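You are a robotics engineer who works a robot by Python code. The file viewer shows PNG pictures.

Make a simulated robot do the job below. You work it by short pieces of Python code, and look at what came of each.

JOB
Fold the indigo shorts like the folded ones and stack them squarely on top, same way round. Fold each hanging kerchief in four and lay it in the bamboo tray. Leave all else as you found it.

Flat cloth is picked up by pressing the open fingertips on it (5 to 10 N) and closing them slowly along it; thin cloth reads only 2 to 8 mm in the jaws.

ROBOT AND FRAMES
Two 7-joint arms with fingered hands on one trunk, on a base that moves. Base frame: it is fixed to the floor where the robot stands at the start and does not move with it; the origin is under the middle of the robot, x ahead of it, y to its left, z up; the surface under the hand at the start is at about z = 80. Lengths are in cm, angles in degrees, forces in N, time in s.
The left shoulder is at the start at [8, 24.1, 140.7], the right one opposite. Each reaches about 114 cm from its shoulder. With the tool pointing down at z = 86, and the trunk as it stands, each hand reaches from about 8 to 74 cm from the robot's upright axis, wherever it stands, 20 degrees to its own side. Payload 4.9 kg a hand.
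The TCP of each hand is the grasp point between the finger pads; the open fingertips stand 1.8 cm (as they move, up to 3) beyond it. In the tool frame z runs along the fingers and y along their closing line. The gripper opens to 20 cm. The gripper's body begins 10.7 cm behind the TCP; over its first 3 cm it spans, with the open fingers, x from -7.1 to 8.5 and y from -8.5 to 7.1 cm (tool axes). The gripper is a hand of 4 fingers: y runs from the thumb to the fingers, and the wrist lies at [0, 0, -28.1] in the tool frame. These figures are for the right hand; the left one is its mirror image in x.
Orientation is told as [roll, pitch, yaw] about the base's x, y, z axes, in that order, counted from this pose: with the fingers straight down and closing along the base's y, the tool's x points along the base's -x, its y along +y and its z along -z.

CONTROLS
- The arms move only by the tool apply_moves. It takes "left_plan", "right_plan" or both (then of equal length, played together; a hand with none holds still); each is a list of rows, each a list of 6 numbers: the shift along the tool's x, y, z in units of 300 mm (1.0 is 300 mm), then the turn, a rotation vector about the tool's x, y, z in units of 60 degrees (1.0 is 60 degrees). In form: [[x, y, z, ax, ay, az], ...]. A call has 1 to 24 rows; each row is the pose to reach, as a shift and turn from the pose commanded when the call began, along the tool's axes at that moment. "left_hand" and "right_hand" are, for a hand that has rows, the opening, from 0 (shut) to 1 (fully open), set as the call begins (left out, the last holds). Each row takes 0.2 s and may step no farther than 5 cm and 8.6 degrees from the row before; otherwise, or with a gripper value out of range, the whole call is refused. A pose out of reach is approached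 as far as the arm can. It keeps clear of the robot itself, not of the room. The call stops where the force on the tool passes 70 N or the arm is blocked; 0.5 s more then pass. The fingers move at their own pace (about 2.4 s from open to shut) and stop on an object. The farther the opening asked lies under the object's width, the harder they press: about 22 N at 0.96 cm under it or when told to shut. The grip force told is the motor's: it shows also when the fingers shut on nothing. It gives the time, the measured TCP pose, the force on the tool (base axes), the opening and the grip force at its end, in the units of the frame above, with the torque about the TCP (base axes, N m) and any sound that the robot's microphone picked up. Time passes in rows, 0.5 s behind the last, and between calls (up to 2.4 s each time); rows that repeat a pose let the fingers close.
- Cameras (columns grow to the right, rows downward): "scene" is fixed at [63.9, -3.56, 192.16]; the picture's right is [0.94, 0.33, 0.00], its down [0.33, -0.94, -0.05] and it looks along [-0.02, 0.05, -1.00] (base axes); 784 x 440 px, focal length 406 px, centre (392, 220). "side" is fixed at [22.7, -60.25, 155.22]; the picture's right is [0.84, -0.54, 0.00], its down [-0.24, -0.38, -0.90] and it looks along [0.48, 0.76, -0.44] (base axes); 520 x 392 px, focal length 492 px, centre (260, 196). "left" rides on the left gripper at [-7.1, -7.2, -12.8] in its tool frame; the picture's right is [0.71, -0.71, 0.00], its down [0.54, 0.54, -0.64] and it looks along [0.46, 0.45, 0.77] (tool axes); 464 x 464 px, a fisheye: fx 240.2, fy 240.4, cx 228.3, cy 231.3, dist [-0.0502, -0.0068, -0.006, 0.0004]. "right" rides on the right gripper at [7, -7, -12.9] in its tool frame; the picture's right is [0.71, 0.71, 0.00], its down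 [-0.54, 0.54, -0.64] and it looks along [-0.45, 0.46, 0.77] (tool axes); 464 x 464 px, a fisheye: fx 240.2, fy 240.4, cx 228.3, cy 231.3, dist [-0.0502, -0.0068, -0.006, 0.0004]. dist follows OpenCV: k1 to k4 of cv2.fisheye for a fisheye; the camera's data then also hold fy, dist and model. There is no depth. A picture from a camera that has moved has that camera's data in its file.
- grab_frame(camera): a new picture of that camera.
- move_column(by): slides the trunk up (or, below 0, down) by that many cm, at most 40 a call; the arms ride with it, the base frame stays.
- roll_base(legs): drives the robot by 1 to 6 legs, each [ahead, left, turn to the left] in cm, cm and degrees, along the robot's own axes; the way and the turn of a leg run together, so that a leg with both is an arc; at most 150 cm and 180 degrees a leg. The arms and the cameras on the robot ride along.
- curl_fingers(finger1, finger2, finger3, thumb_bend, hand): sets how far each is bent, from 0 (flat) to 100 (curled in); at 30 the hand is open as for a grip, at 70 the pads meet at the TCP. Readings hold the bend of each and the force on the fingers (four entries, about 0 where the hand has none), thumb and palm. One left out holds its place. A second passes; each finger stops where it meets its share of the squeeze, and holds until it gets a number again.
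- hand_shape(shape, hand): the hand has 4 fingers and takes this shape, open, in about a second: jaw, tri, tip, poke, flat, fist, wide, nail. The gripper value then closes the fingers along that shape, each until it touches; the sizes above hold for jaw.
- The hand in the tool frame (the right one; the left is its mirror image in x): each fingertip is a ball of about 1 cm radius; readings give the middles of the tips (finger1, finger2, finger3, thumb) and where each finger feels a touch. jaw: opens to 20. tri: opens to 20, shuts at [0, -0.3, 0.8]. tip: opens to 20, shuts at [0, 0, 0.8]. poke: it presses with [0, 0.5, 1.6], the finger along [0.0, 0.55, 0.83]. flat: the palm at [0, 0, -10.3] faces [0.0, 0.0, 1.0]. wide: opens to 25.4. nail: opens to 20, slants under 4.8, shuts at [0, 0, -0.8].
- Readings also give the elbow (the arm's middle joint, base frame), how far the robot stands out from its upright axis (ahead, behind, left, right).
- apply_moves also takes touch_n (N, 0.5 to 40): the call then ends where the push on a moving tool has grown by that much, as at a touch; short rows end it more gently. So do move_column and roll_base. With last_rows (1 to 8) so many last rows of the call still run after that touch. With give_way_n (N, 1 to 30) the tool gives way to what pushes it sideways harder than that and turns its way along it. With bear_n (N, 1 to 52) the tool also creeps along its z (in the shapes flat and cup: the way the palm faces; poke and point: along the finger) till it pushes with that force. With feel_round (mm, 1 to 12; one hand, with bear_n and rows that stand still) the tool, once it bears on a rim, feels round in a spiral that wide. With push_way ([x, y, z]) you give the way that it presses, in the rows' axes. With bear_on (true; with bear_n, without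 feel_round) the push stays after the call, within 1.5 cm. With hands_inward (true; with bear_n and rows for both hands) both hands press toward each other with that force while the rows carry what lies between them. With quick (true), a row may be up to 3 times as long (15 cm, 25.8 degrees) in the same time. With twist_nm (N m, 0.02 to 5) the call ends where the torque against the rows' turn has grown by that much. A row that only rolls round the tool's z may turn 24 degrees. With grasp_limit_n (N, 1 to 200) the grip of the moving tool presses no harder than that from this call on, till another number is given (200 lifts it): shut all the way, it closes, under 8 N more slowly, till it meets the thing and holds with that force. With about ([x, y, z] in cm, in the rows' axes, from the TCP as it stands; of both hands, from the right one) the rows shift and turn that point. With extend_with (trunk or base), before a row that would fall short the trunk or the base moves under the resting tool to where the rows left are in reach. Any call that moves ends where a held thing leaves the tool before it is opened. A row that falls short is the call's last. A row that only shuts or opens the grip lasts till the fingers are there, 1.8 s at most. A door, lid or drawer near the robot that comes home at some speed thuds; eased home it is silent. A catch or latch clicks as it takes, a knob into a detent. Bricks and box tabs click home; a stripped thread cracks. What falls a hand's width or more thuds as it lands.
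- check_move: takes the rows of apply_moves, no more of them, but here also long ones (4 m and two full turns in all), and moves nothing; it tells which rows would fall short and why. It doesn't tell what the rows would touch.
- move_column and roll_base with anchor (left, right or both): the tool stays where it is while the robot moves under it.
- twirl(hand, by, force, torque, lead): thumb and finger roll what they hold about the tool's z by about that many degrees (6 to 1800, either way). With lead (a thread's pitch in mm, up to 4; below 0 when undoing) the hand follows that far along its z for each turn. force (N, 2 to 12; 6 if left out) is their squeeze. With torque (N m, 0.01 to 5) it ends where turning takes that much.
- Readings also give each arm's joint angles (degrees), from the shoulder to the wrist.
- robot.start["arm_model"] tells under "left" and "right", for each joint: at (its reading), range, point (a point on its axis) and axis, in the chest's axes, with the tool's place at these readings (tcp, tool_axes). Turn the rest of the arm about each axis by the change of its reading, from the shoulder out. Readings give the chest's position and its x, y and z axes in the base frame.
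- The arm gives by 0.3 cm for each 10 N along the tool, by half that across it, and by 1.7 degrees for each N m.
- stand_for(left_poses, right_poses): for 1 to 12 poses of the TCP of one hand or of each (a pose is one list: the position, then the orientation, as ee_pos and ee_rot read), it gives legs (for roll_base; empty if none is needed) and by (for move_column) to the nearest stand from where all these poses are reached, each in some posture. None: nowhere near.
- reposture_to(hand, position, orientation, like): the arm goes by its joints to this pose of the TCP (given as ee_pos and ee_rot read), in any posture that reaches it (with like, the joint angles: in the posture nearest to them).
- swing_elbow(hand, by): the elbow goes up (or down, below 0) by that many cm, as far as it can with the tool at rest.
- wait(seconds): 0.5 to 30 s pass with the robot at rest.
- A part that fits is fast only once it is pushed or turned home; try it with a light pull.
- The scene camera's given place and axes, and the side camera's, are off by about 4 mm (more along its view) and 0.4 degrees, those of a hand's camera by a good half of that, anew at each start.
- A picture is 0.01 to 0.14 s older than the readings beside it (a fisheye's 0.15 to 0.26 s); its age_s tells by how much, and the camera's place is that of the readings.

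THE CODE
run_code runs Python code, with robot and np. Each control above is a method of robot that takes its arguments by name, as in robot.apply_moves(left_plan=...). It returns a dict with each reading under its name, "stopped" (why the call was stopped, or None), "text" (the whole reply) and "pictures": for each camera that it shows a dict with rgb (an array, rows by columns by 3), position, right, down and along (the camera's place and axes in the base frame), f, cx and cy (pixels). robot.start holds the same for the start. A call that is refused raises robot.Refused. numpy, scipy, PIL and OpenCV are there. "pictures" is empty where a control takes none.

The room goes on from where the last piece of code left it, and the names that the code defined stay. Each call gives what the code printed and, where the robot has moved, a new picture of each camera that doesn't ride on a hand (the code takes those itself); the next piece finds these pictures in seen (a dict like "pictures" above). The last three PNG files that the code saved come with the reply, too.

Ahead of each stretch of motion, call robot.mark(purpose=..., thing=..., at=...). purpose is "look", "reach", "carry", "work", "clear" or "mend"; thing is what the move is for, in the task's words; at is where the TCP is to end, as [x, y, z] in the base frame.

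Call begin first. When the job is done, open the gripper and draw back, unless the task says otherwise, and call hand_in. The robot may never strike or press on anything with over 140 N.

Request:
begin()

```text
The code runs in /workdir/runs/start0.
time: 0.0
left_ee_pos: [79.06, 23.57, 126.93]
left_ee_rot: [0.0, 0.0, 0.0]
left_ft_force: [0.0, 0.0, 0.0]
left_ft_torque: [0.0, 0.0, 0.0]
left_finger_gap: 19.99
left_gripper_force: 0.1
left_shape: jaw
left_bend: [30.0, 30.0, 30.0, 30.0]
left_finger forces: [0.0, 0.1, 0.0, 0.0, 0.1, 0.0]
left_fingertips: [[-11.0, 0.02, 0.84], [-0.04, 11.0, 0.75], [11.0, 0.01, 0.73], [-0.01, -10.93, 0.8]]
left_joint angles: [36.9, 95.7, -78.0, 78.6, -86.9, 102.7, -47.4]
left_elbow: [45.9, 47.5, 146.0]
right_ee_pos: [52.17, -26.89, 121.68]
right_ee_rot: [-0.1, 0.1, 0.0]
right_ft_force: [0.0, 0.0, 0.0]
right_ft_torque: [0.0, 0.0, 0.0]
right_finger_gap: 19.99
right_gripper_force: 0.1
right_shape: jaw
right_bend: [30.0, 30.0, 30.0, 30.0]
right_finger forces: [0.0, 0.0, 0.0, 0.0, 0.0, 0.0]
right_fingertips: [[10.84, -0.05, 0.72], [-0.01, 10.96, 0.84], [-10.99, 0.02, 0.82], [0.05, -10.98, 0.86]]
right_joint angles: [-58.6, 106.9, 85.5, 129.1, 74.3, 82.8, 19.8]
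right_elbow: [33.8, 10.2, 154.0]
trunk travel left (down, up): [-42.5, 41.5]
robot x, y, heading: [-0.13, 0.08, -0.2]
stands out: [91.0, 30.0, 56.0, 39.0]
chest position: [0.69, 0.23, 140.7]
chest axes: [[1.0, 0.0, -0.0049], [0.0, 1.0, -0.0016], [0.0049, 0.0016, 1.0]]
at 0 s; pictures: scene, side
```

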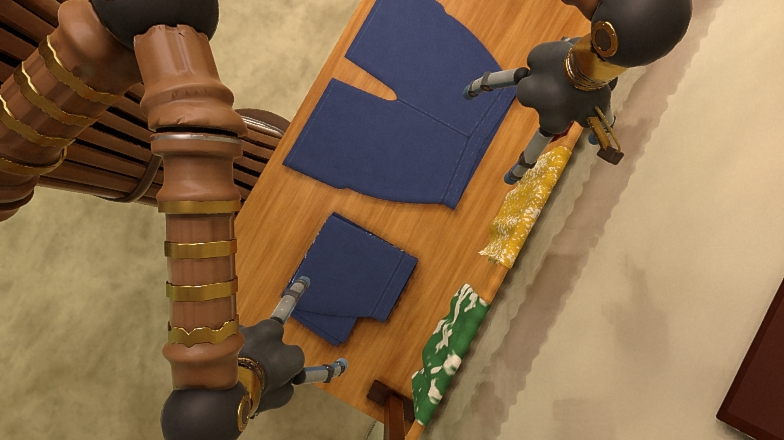

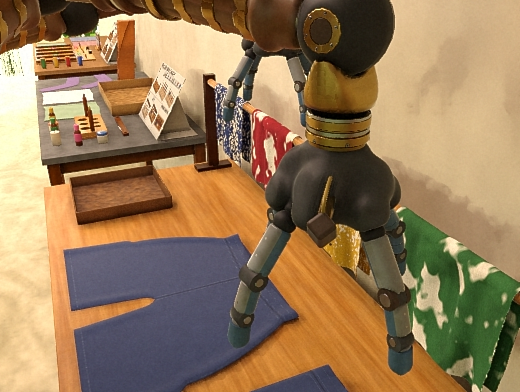

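```python
import numpy as np, cv2, json
from PIL import Image
print(robot.start.keys())
print(json.dumps(robot.start['arm_model'],default=str)[:4000])
P={}
for c in ['scene','side','left','right']:
    r=robot.grab_frame(camera=c)
    P[c]=r['pictures'][c]
    print(c,{k:v for k,v in P[c].items() if k!='rgb'})
def save(name,img,s=2):
    Image.fromarray(img).resize((int(img.shape[1]*s),int(img.shape[0]*s)),Image.LANCZOS).save(name)
save('scene.png',P['scene']['rgb'],2)
save('left.png',P['left']['rgb'],2)
save('right.png',P['right']['rgb'],2)
save('side.png',P['side']['rgb'],2.5)
P0=dict(P)
```

```text
dict_keys(['stopped', 'text', 'time', 'left_ee_pos', 'left_ee_rot', 'left_ft_force', 'left_ft_torque', 'left_finger_gap', 'left_gripper_force', 'left_shape', 'left_bend', 'left_finger forces', 'left_fingertips', 'left_joint angles', 'left_elbow', 'right_ee_pos', 'right_ee_rot', 'right_ft_force', 'right_ft_torque', 'right_finger_gap', 'right_gripper_force', 'right_shape', 'right_bend', 'right_finger forces', 'right_fingertips', 'right_joint angles', 'right_elbow', 'trunk travel left (down, up)', 'robot x, y, heading', 'stands out', 'chest position', 'chest axes', 'pictures', 'arm_model'])
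{"left": {"at": [36.9, 95.72, -78.02, 78.56, -86.87, 102.71, -47.36], "range": [[-107.0, 107.0], [-66.0, 124.0], [-147.0, 147.0], [2.0, 147.0], [-164.0, 164.0], [-115.0, 115.0], [-172.0, 172.0]], "point": [[7.25, 23.85, 11.12], [7.31, 23.87, 0.09], [17.97, 31.88, 1.49], [45.23, 47.29, 5.63], [57.44, 41.63, 8.85], [77.55, 23.08, 15.16], [77.61, 23.1, 8.16]], "axis": [[-0.0049, -0.0016, 1.0], [0.6004, -0.7997, 0.0017], [-0.7952, -0.5973, -0.1046], [0.2074, -0.1058, -0.9725], [-0.7161, 0.6608, -0.2247], [0.6767, 0.7362, 0.0081], [-0.009, -0.0028, 1.0]], "slides": [false, false, false, false, false, false, false], "tcp": [77.8, 23.16, -12.91], "tool_axes": [[-1.0, -0.0009, -0.009], [-0.0009, 1.0, 0.0028], [0.009, 0.0028, -1.0]]}, "right": {"at": [-58.6, 106.86, 85.51, 129.1, 74.29, 82.8, 19.79], "range": [[-107.0, 107.0], [-66.0, 124.0], [-147.0, 147.0], [2.0, 147.0], [-164.0, 164.0], [-115.0, 115.0], [-172.0, 172.0]], "point": [[7.25, -24.34, 11.04], [7.31, -24.32, 0.01], [13.98, -13.37, 3.95], [33.01, 9.95, 13.48], [41.26, -1.16, 12.98], [50.72, -27.35, 9.48], [50.79, -27.33, 2.48]], "axis": [[0.0049, 0.0016, -1.0], [0.8535, -0.5211, 0.0034], [0.4972, 0.8164, 0.2938], [0.2222, 0.2075, -0.9527], [0.3373, -0.9331, -0.1246], [0.9408, 0.3388, 0.009], [0.0087, 0.0023, -1.0]], "slides": [false, false, false, false, false, false, false], "tcp": [50.97, -27.28, -18.59], "tool_axes": [[-1.0, -0.0003, -0.0087], [-0.0004, 1.0, 0.0023], [0.0087, 0.0023, -1.0]]}}
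scene {'position': array([ 63.9 ,  -3.56, 192.16]), 'right': array([0.9422, 0.3349, 0.    ]), 'down': array([ 0.3345, -0.9411, -0.0495]), 'along': array([-0.0166,  0.0466, -0.9988]), 'f': 406.2, 'cx': 392.0, 'cy': 220.0, 'age_s': 0.127}
side {'position': array([ 22.7 , -60.25, 155.22]), 'right': array([ 0.8443, -0.5358,  0.    ]), 'down': array([-0.2382, -0.3753, -0.8958]), 'along': array([ 0.48  ,  0.7563, -0.4445]), 'f': 491.5, 'cx': 260.0, 'cy': 196.0, 'age_s': 0.115}
left {'position': array([ 86.22,  16.4 , 139.85]), 'right': array([-0.7069, -0.7073,  0.0018]), 'down': array([-0.5409,  0.5423,  0.643 ]), 'along': array([-0.4559,  0.4536, -0.7658]), 'f': 240.2, 'cx': 228.3, 'cy': 231.3, 'fy': 240.4, 'dist': array([-0.0502, -0.0068, -0.006 ,  0.0004]), 'model': 'fisheye', 'age_s': 0.225}
right {'position': array([ 45.23, -33.87, 134.53]), 'right': array([-7.073e-01,  7.069e-01,  5.000e-04]), 'down': array([0.5425, 0.5425, 0.6415]), 'along': array([ 0.4531,  0.454 , -0.7671]), 'f': 240.2, 'cx': 228.3, 'cy': 231.3, 'fy': 240.4, 'dist': array([-0.0502, -0.0068, -0.006 ,  0.0004]), 'model': 'fisheye', 'age_s': 0.237}
at 0 s; pictures: left.png, right.png, side.png
```

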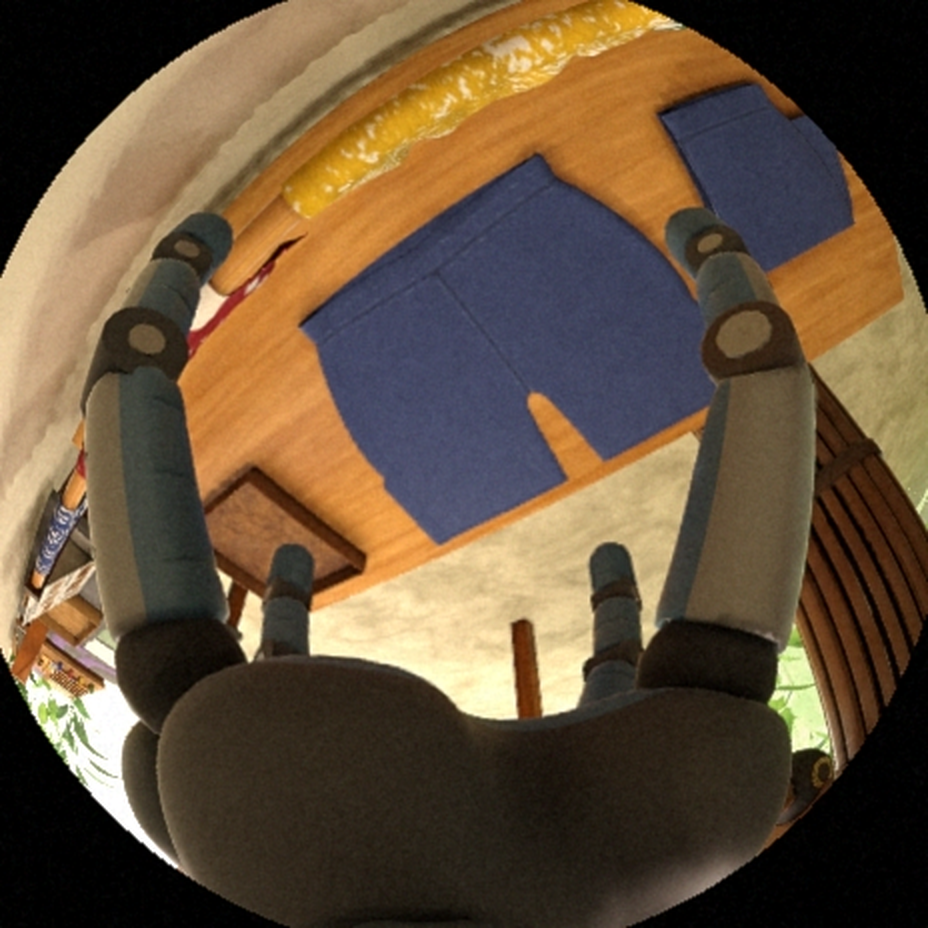

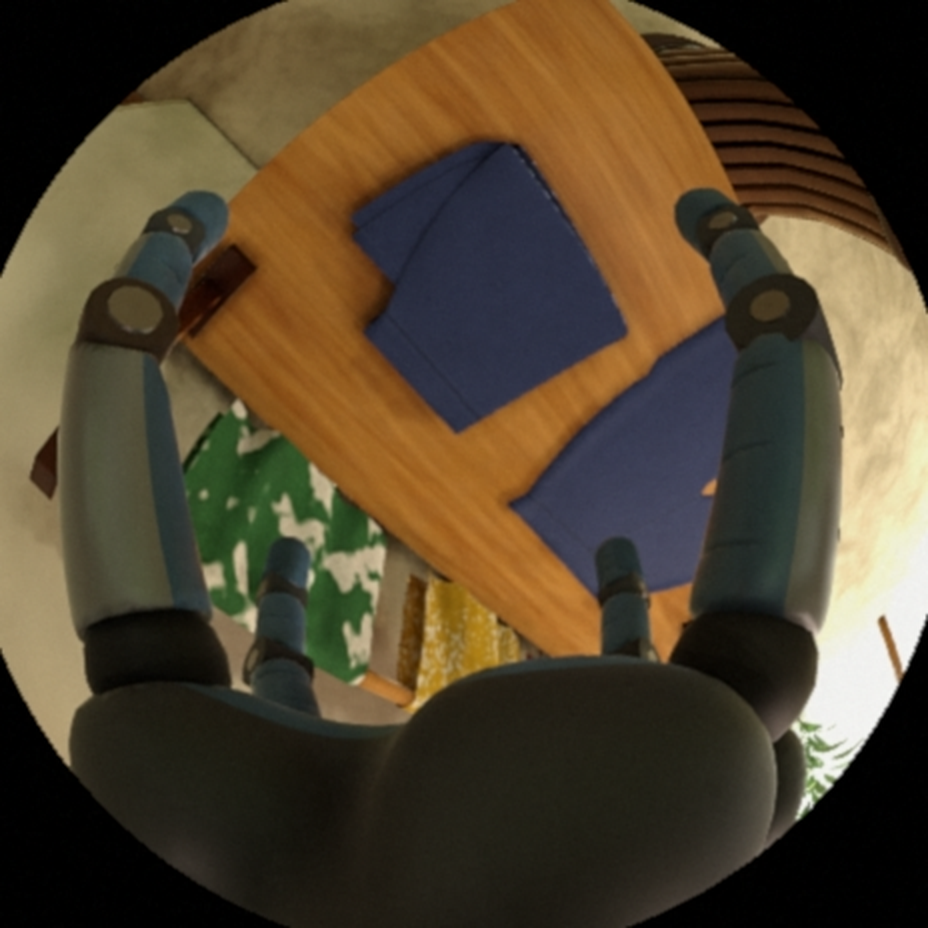

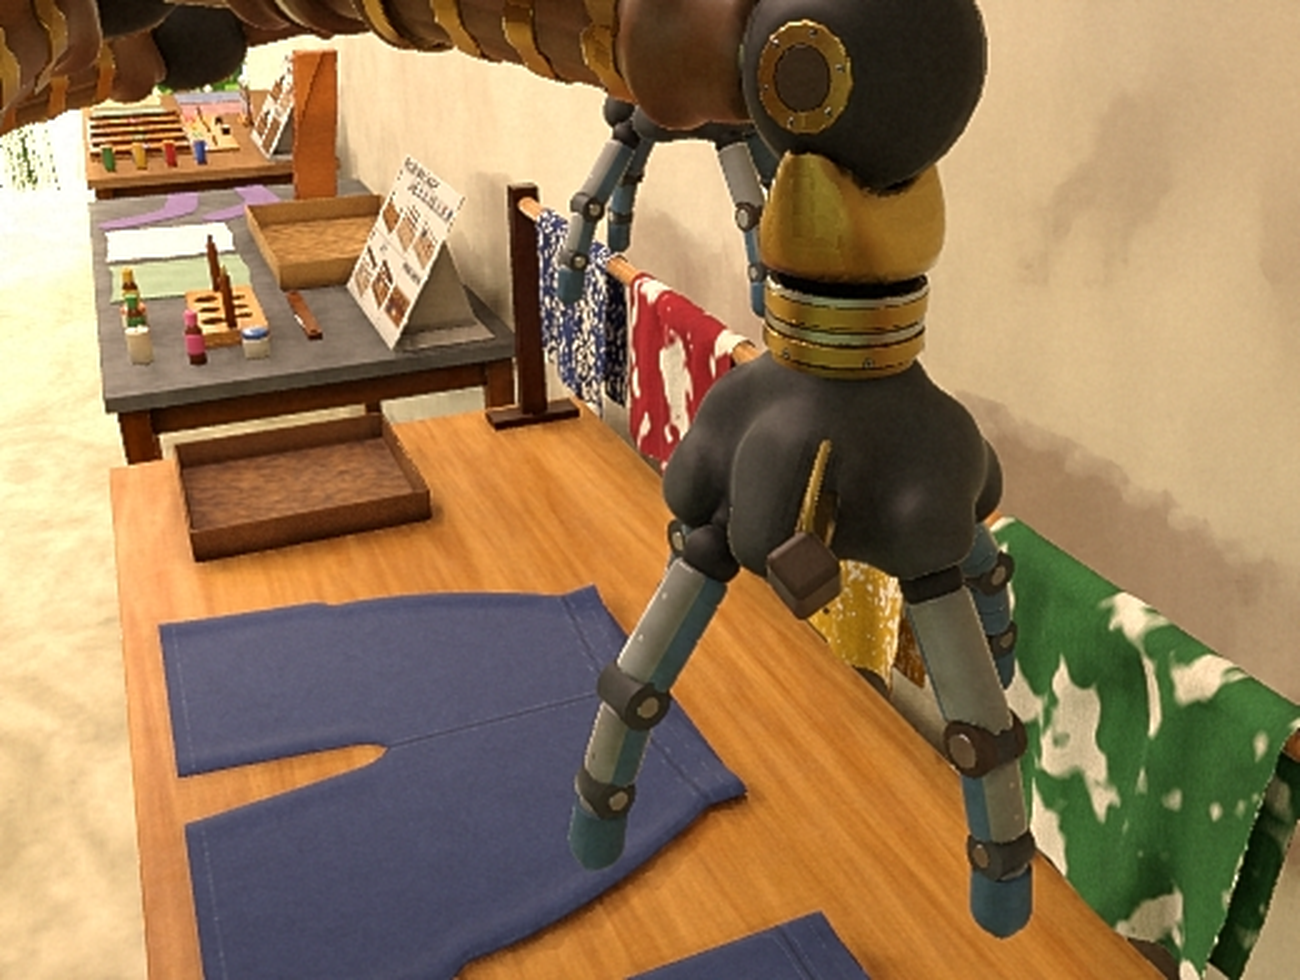

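View /workdir/runs/start0/scene.png

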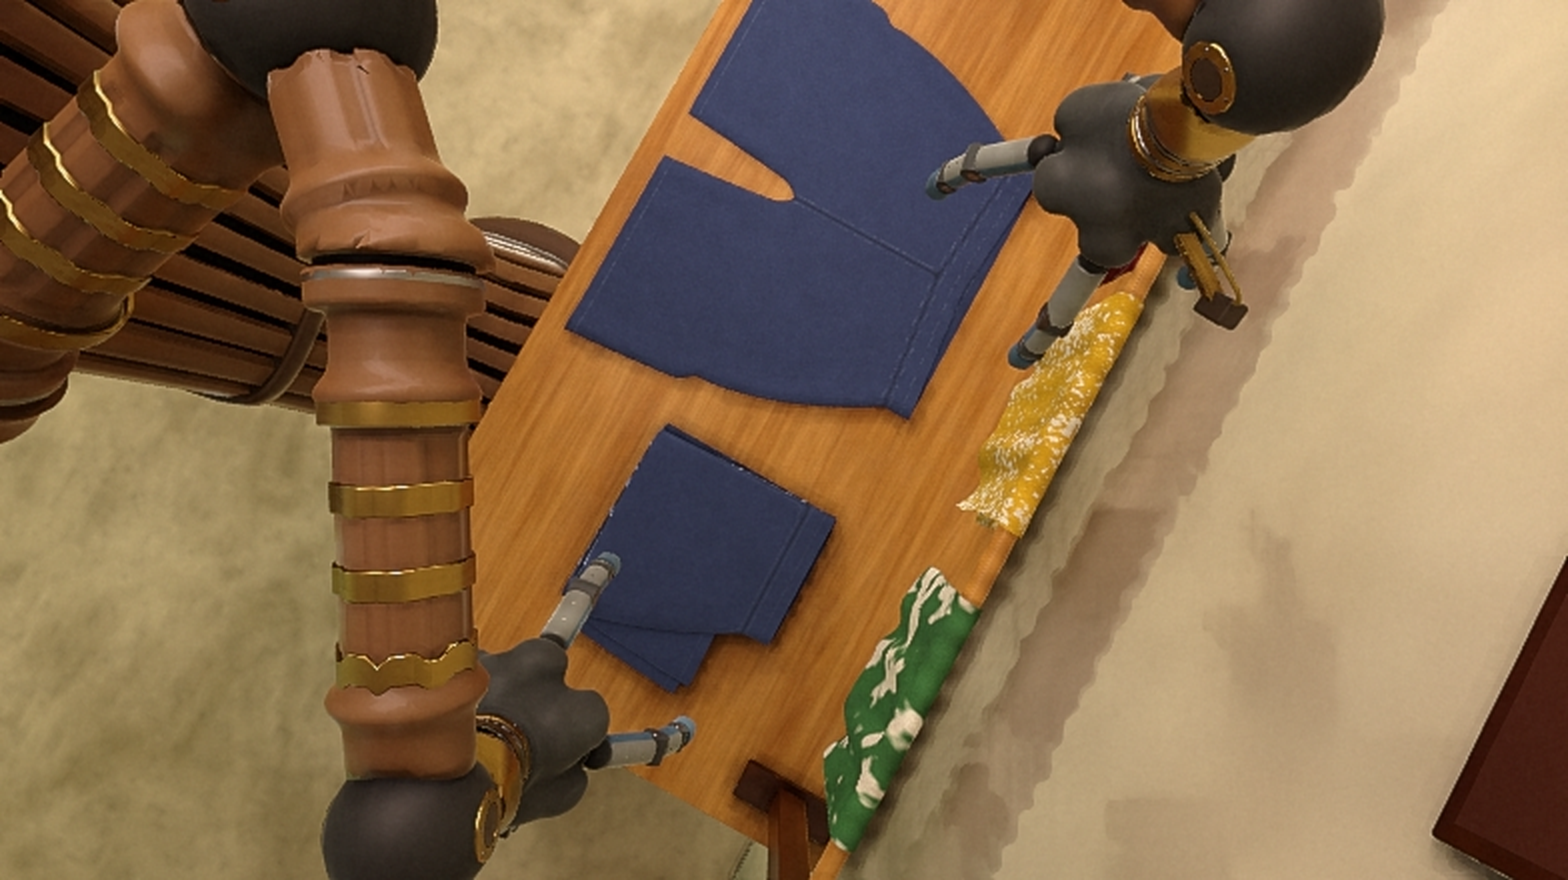

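```python
lib = r'''
import numpy as np, cv2
from PIL import Image, ImageDraw
from scipy.spatial.transform import Rotation as Rot
def proj(cam,X):
    X=np.asarray(X,float); d=X-np.asarray(cam['position'])
    x=d@np.asarray(cam['right']); y=d@np.asarray(cam['down']); z=d@np.asarray(cam['along'])
    if cam.get('model')=='fisheye':
        r=np.hypot(x,y); th=np.arctan2(r,z); k=cam['dist']
        td=th*(1+k[0]*th**2+k[1]*th**4+k[2]*th**6+k[3]*th**8)
        s=td/np.maximum(r,1e-9)
        u=cam['f']*x*s+cam['cx']; v=cam['fy']*y*s+cam['cy']
        bad=th>1.35
        u=np.where(bad,-1e4,u); v=np.where(bad,-1e4,v)
    else:
        u=cam['f']*x/z+cam['cx']; v=cam['f']*y/z+cam['cy']
        u=np.where(z<=0,-1e4,u)
    return np.stack([u,v],-1)
def ray(cam,u,v):
    if cam.get('model')=='fisheye':
        a=(u-cam['cx'])/cam['f']; b=(v-cam['cy'])/cam['fy']; td=np.hypot(a,b); k=cam['dist']; th=td
        for i in range(30):
            th=td/(1+k[0]*th**2+k[1]*th**4+k[2]*th**6+k[3]*th**8)
        l=np.array([a/max(td,1e-9)*np.sin(th),b/max(td,1e-9)*np.sin(th),np.cos(th)])
    else:
        l=np.array([(u-cam['cx'])/cam['f'],(v-cam['cy'])/cam['f'],1])
    d=l[0]*np.asarray(cam['right'])+l[1]*np.asarray(cam['down'])+l[2]*np.asarray(cam['along'])
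    return d/np.linalg.norm(d)
def onz(cam,u,v,z=80):
    d=ray(cam,u,v); p=np.asarray(cam['position']); return p+d*(z-p[2])/d[2]
def tri(obs):
    A=np.zeros((3,3)); b=np.zeros(3)
    for cam,u,v in obs:
        d=ray(cam,u,v); M=np.eye(3)-np.outer(d,d); A+=M; b+=M@np.asarray(cam['position'])
    X=np.linalg.solve(A,b)
    return X,[np.round(proj(c,X)-[u,v],1) for c,u,v in obs]
def save(name,img,s=2):
    Image.fromarray(img).resize((int(img.shape[1]*s),int(img.shape[0]*s)),Image.LANCZOS).save(name)
def crop(name,img,u0,v0,u1,v1,s=5,g=1.0):
    im=img[v0:v1,u0:u1].astype(float)/255
    im=(np.clip(im,0,1)**g*255).astype(np.uint8)
    Image.fromarray(im).resize(((u1-u0)*s,(v1-v0)*s),Image.BICUBIC).save(name)
def plane(cam,O,eu,ev,u0,u1,v0,v1,s=10,step=10,grid=True,g=1.0):
    """picture of plane O+u*eu+v*ev; image right=+u, image up=+v"""
    us=u0+(np.arange(int((u1-u0)*s))+.5)/s; vs=v1-(np.arange(int((v1-v0)*s))+.5)/s
    U,V=np.meshgrid(us,vs)
    X=np.asarray(O,float)+U[...,None]*np.asarray(eu,float)+V[...,None]*np.asarray(ev,float)
    p=proj(cam,X).astype(np.float32)
    im=cv2.remap(cam['rgb'],p[...,0],p[...,1],cv2.INTER_CUBIC)
    if g!=1: im=((im/255.)**g*255).astype(np.uint8)
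    I=Image.fromarray(im)
    if grid:
        D=ImageDraw.Draw(I,'RGBA')
        for u in np.arange(np.ceil(u0/step)*step,u1,step):
            x=(u-u0)*s; D.line([x,0,x,I.size[1]],fill=(255,255,255,70)); D.text((x+2,2),'%g'%u,fill=(255,255,0,255))
        for v in np.arange(np.ceil(v0/step)*step,v1,step):
            y=(v1-v)*s; D.line([0,y,I.size[0],y],fill=(255,255,255,70)); D.text((2,y+2),'%g'%v,fill=(255,255,0,255))
    return I
'''
open('lib.py','w').write(lib); exec(lib)
# view: image right = -y, image up = +x
for c in ['scene','side','left']:
    plane(P[c],[0,0,80],[0,-1,0],[1,0,0],-100,70,15,110,s=8).save('o_%s.png'%c)
```

```text
at 0 s; pictures: o_scene.png, o_side.png, o_left.png
```

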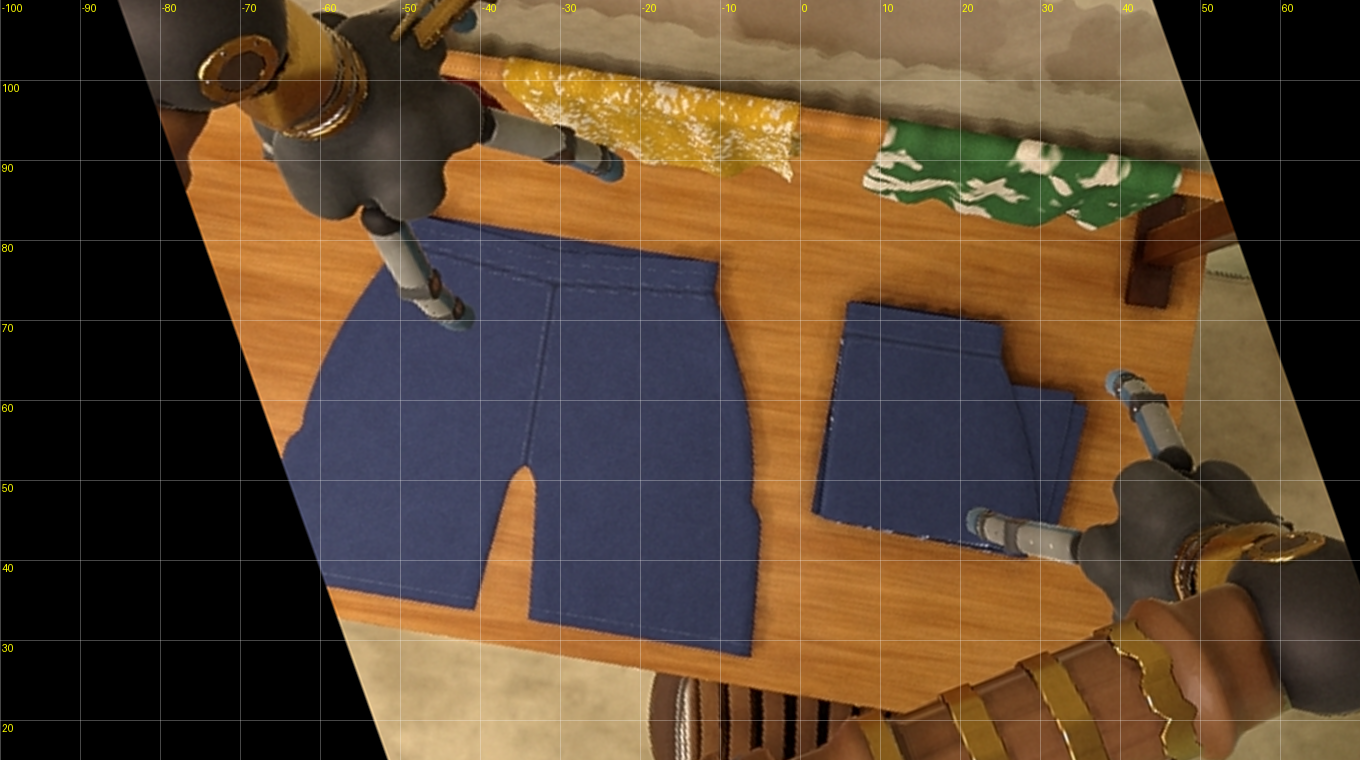

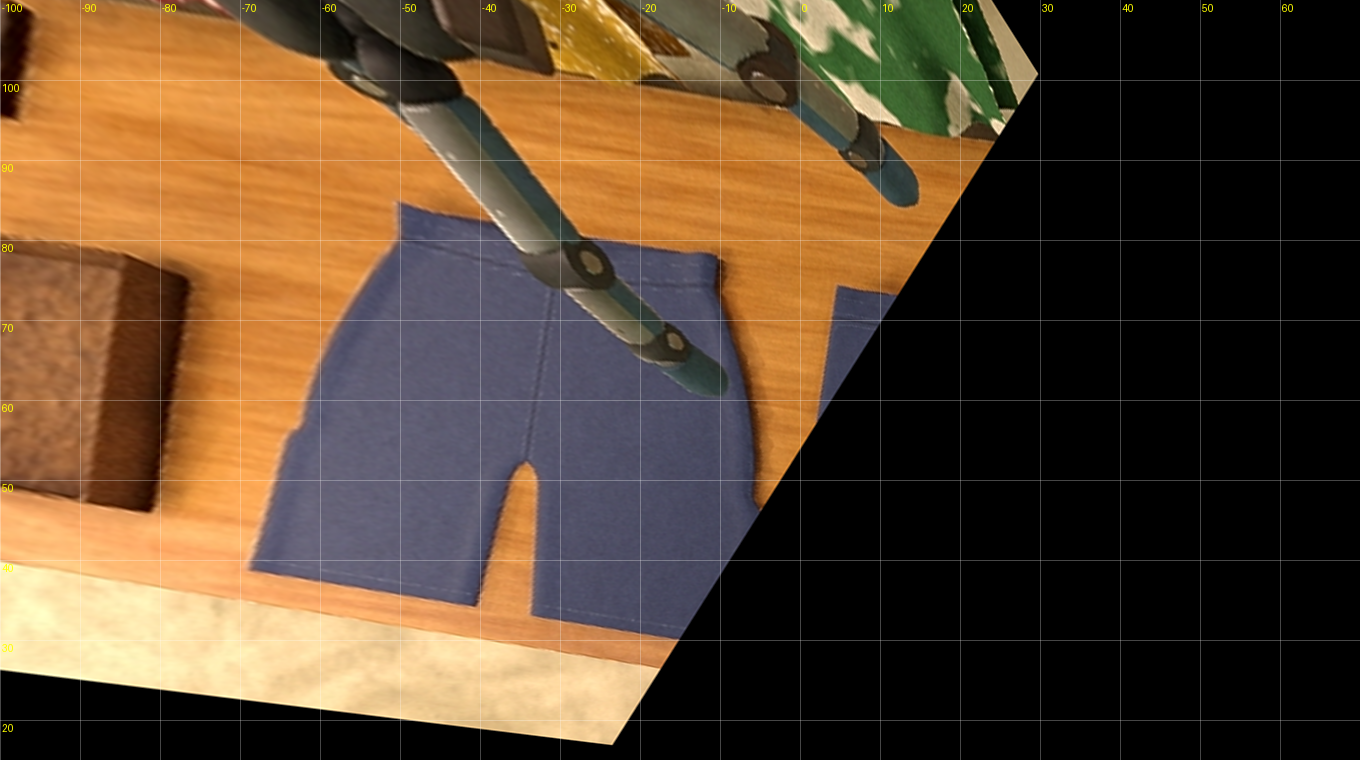

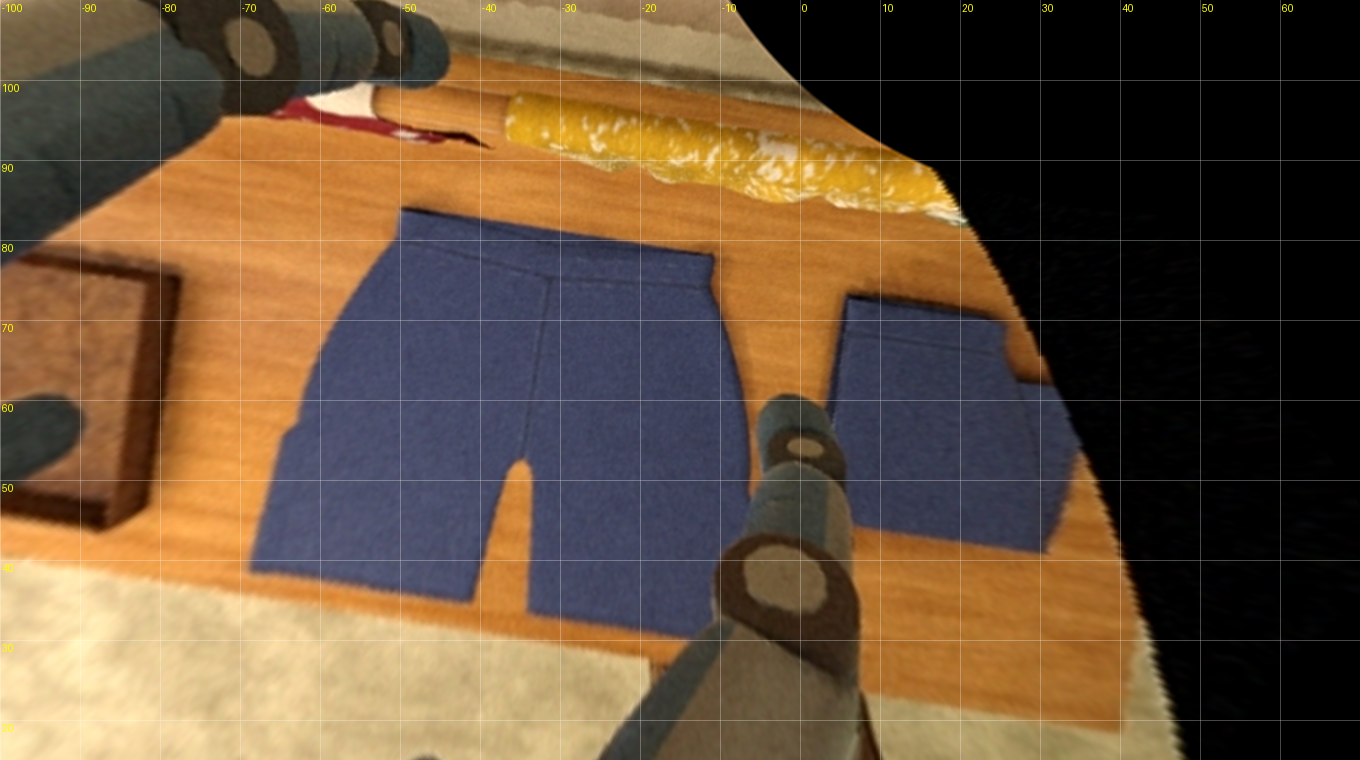

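```python
def avg(c,n=6):
    ims=[]
    for i in range(n):
        p=robot.grab_frame(camera=c)['pictures'][c]; ims.append(p['rgb'].astype(float))
    p=dict(p); p['rgb']=np.clip(np.mean(ims,0),0,255).astype(np.uint8); return p
for c in ['scene','side','left','right']: P0[c]=avg(c)
a=np.radians(9.0)
ED=np.array([np.cos(a),-np.sin(a),0]); EW=np.array([-np.sin(a),-np.cos(a),0]); EZ=np.array([0,0,1.])
I1=plane(P0['scene'],[0,0,82],EW,ED,-12,36,35,80,s=16,step=5,g=0.6)
I2=plane(P0['right'],[0,0,82],EW,ED,-12,36,35,80,s=16,step=5,g=0.6)
W=Image.new('RGB',(I1.size[0]*2,I1.size[1])); W.paste(I1,(0,0)); W.paste(I2,(I1.size[0],0)); W.save('a.png')
crop('b.png',P0['right']['rgb'],160,55,330,230,7,g=0.55)
crop('c.png',P0['side']['rgb'],20,50,320,240,5)
```

```text
at 0 s; pictures: a.png, b.png, c.png
```

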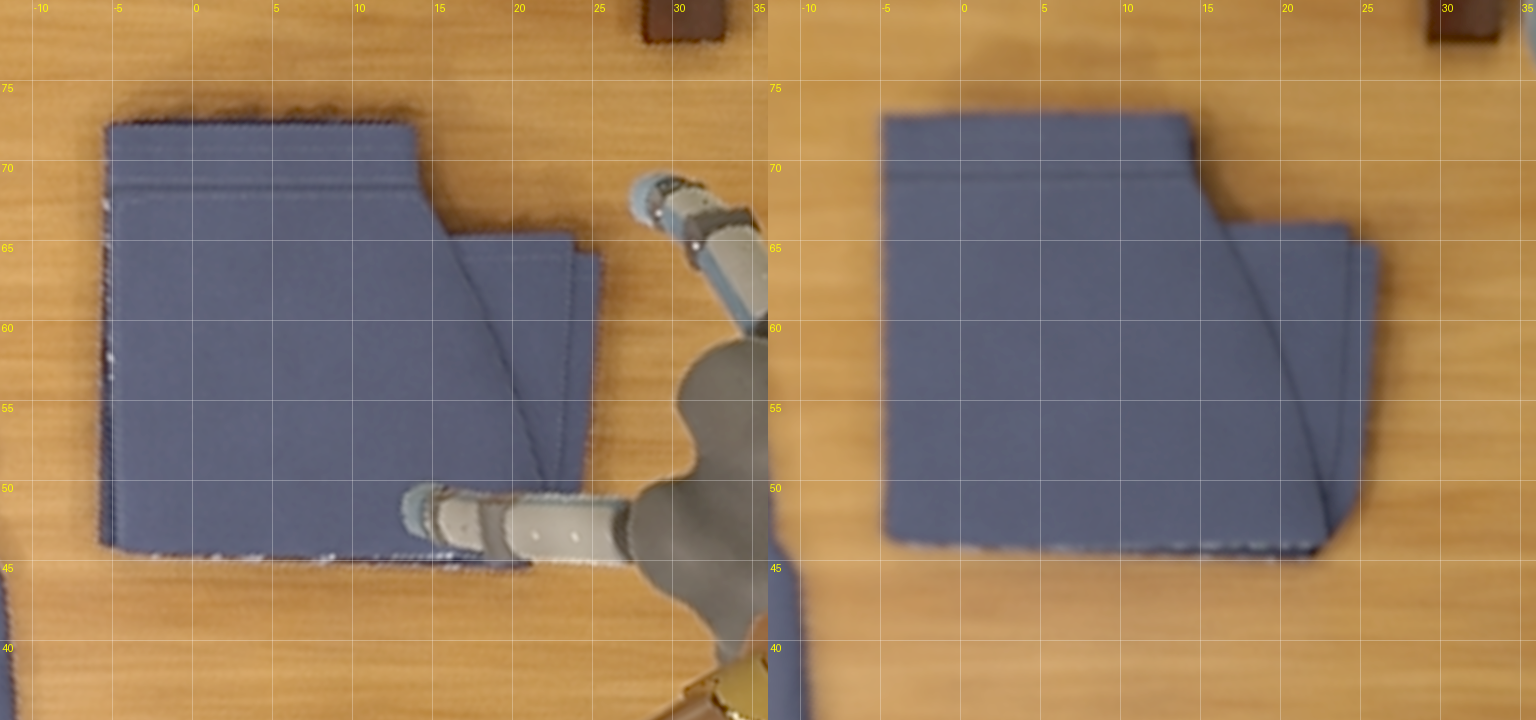

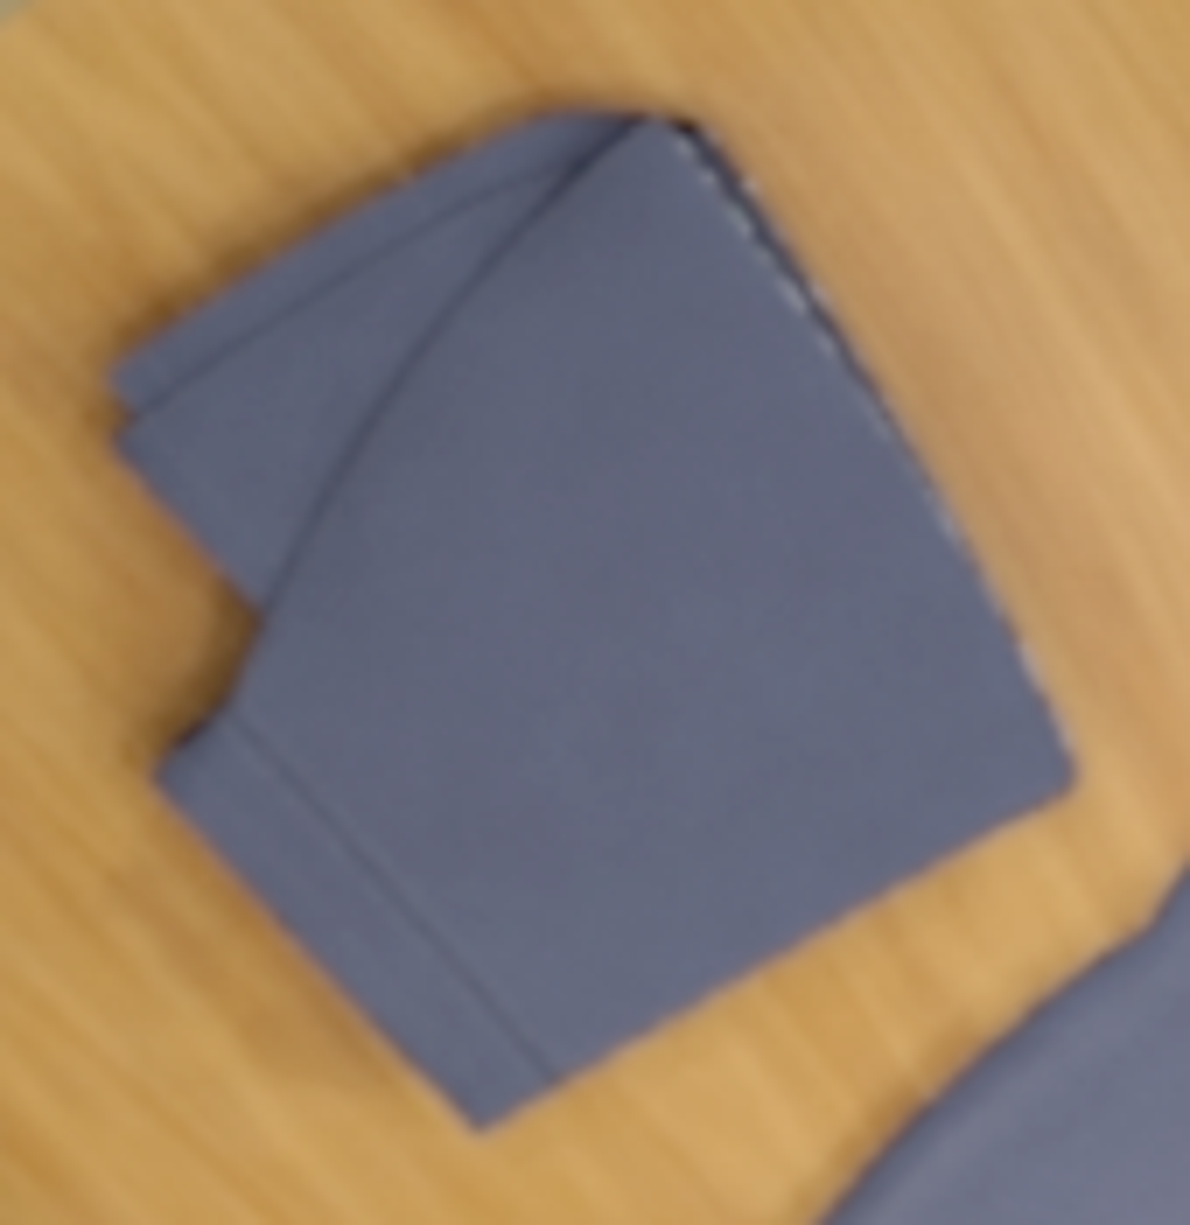

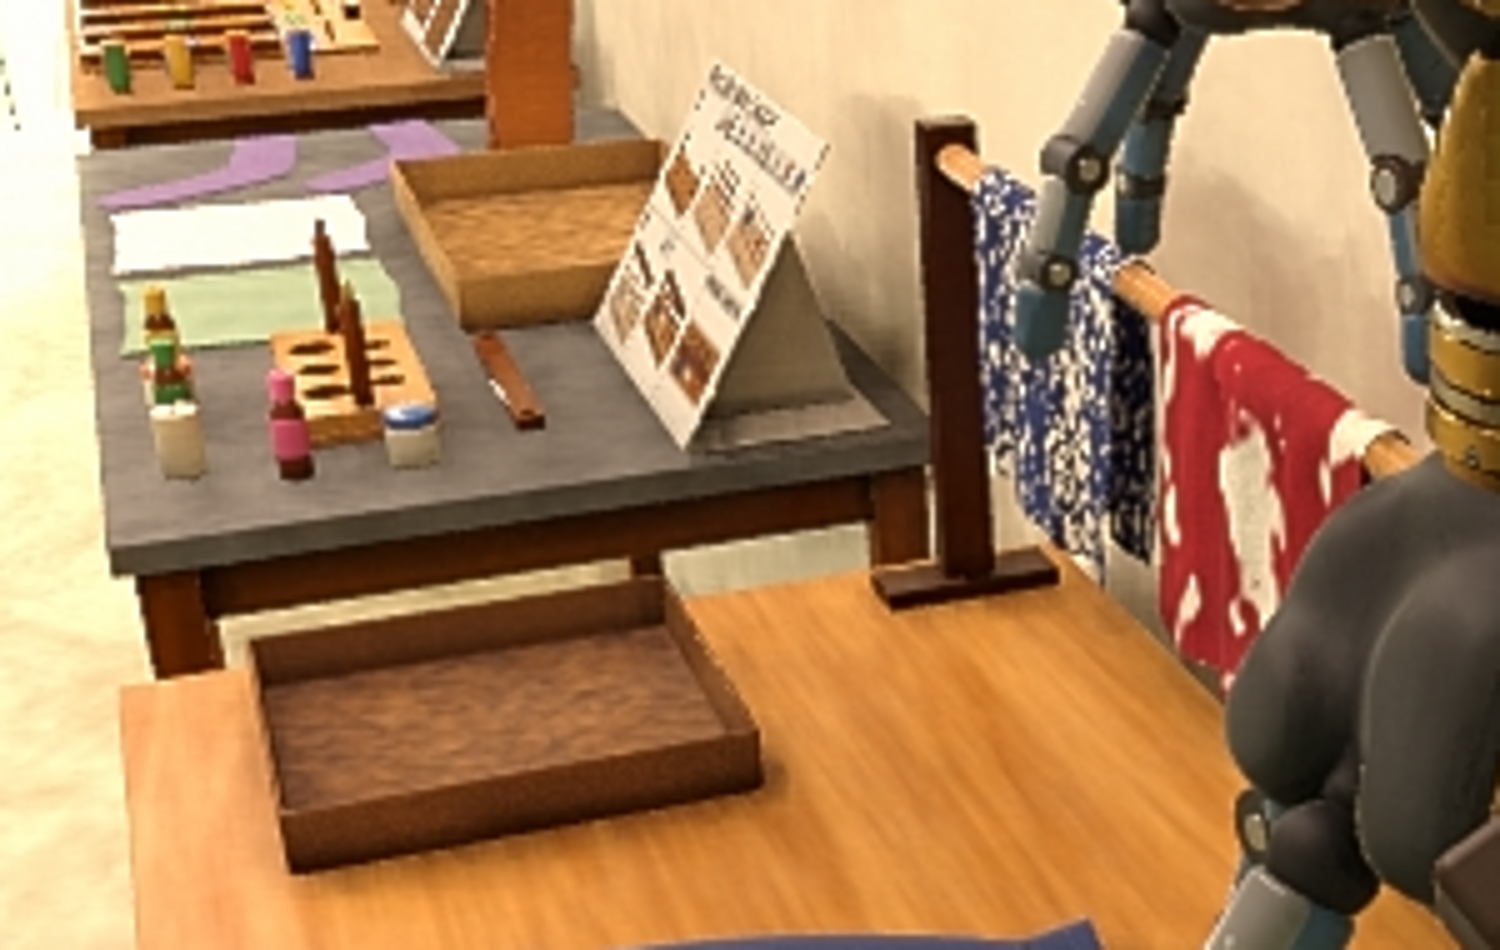

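```python
def T(w,d,z=80): return w*EW+d*ED+z*EZ
def toT(X): X=np.asarray(X,float); return np.round([X@EW,X@ED,X[2]],2)
S=P0['side']; C=P0['scene']; L=P0['left']; R=P0['right']
def c5(x,y): return (20+x/5-.5+.0,50+y/5-.5)
for n,xy in dict(tray_nl=(293,872),tray_nr=(762,785),tab_fl=(121,688),foot_near=(890,608),foot_far=(1058,585),tab_bl=(1040,545)).items():
    print(n,toT(onz(S,*c5(*xy),80)))
plane(S,[0,0,80],EW,ED,-130,30,15,105,s=9,step=10).save('a.png')
plane(L,[0,0,80],EW,ED,-130,50,15,105,s=8,step=10).save('b.png')
plane(C,[0,0,80],EW,ED,-90,50,15,105,s=10,step=10).save('c.png')
```

```text
tray_nl [-87.68  32.77  80.  ]
tray_nr [-87.55  62.27  80.  ]
tab_fl [-120.42   23.96   80.  ]
foot_near [-112.39   78.59   80.  ]
foot_far [-111.51   91.99   80.  ]
tab_bl [-119.91   93.55   80.  ]
at 0 s; pictures: a.png, b.png, c.png
```

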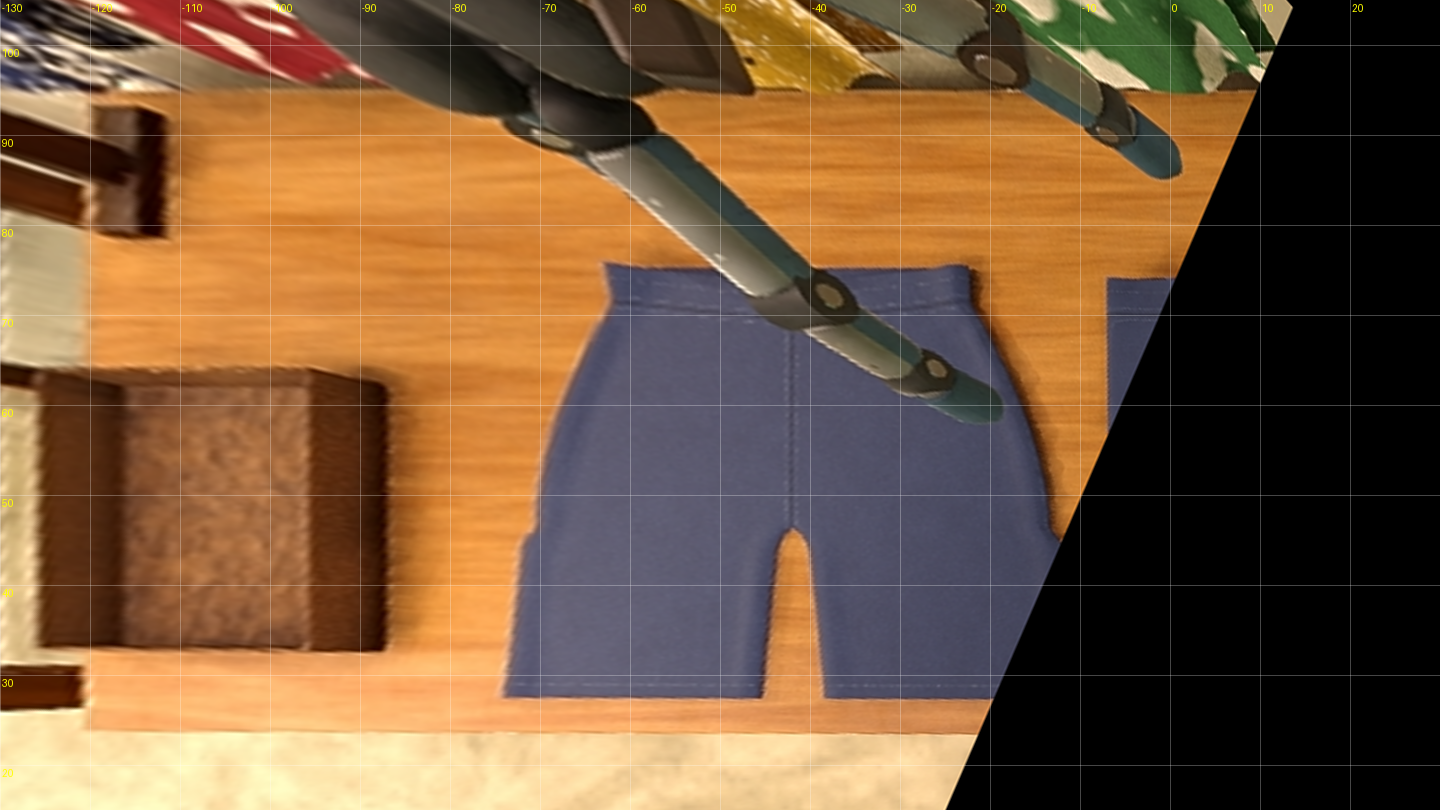

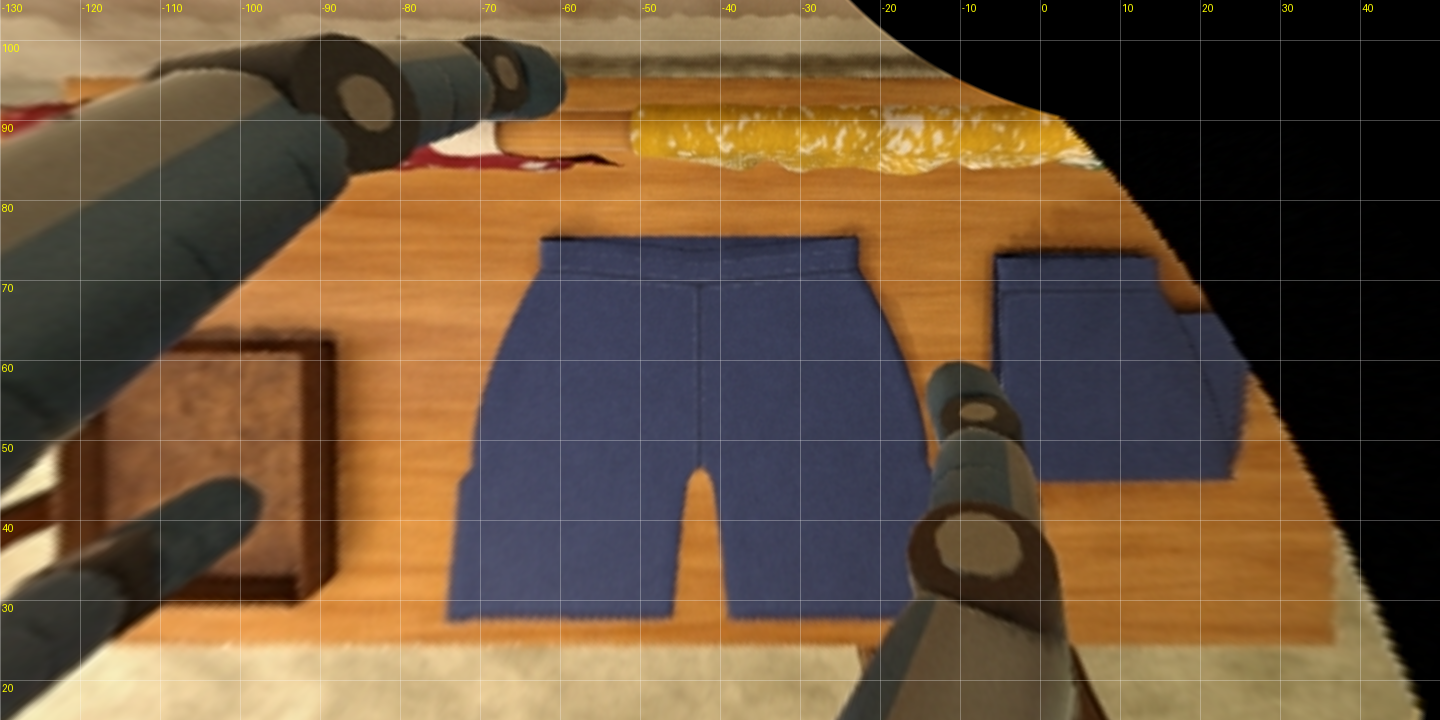

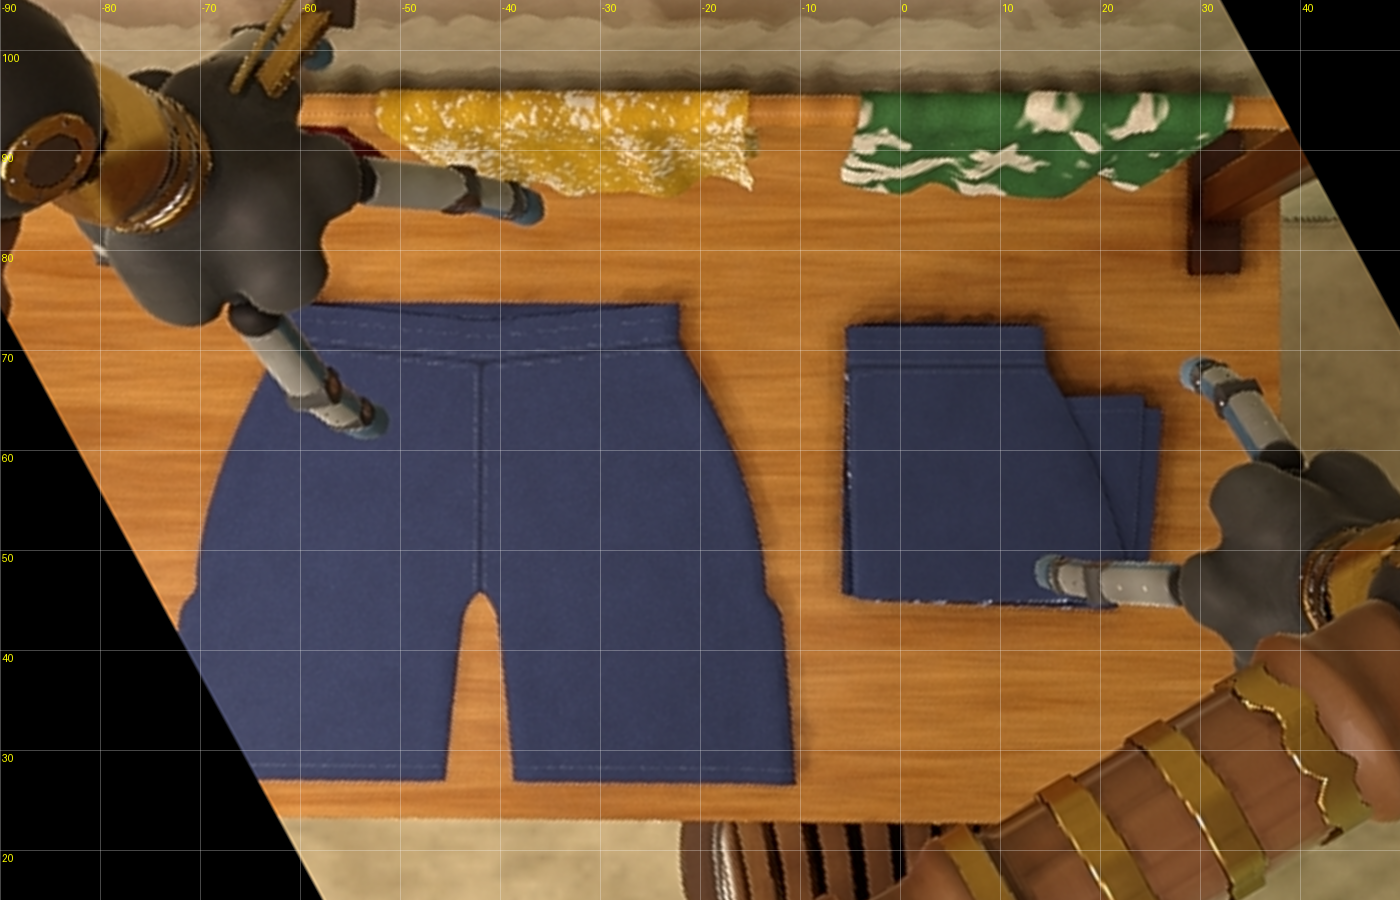

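```python
ims=[plane(c,T(0,83.5,0),EW,EZ,-125,40,76,122,s=9,step=5,g=0.8) for c in (S,C,R)]
W=Image.new('RGB',(ims[0].size[0],sum(i.size[1] for i in ims)))
y=0
for i in ims: W.paste(i,(0,y)); y+=i.size[1]
W.save('a.png')
crop('b.png',S['rgb'],300,180,520,392,5)
crop('c.png',R['rgb'],60,170,300,380,5,g=0.7)
print(toT(robot.start['left_ee_pos']),toT(robot.start['right_ee_pos']))
```

```text
[-35.65  74.4  126.93] [ 18.4   55.73 121.68]
at 0 s; pictures: a.png, b.png, c.png
```

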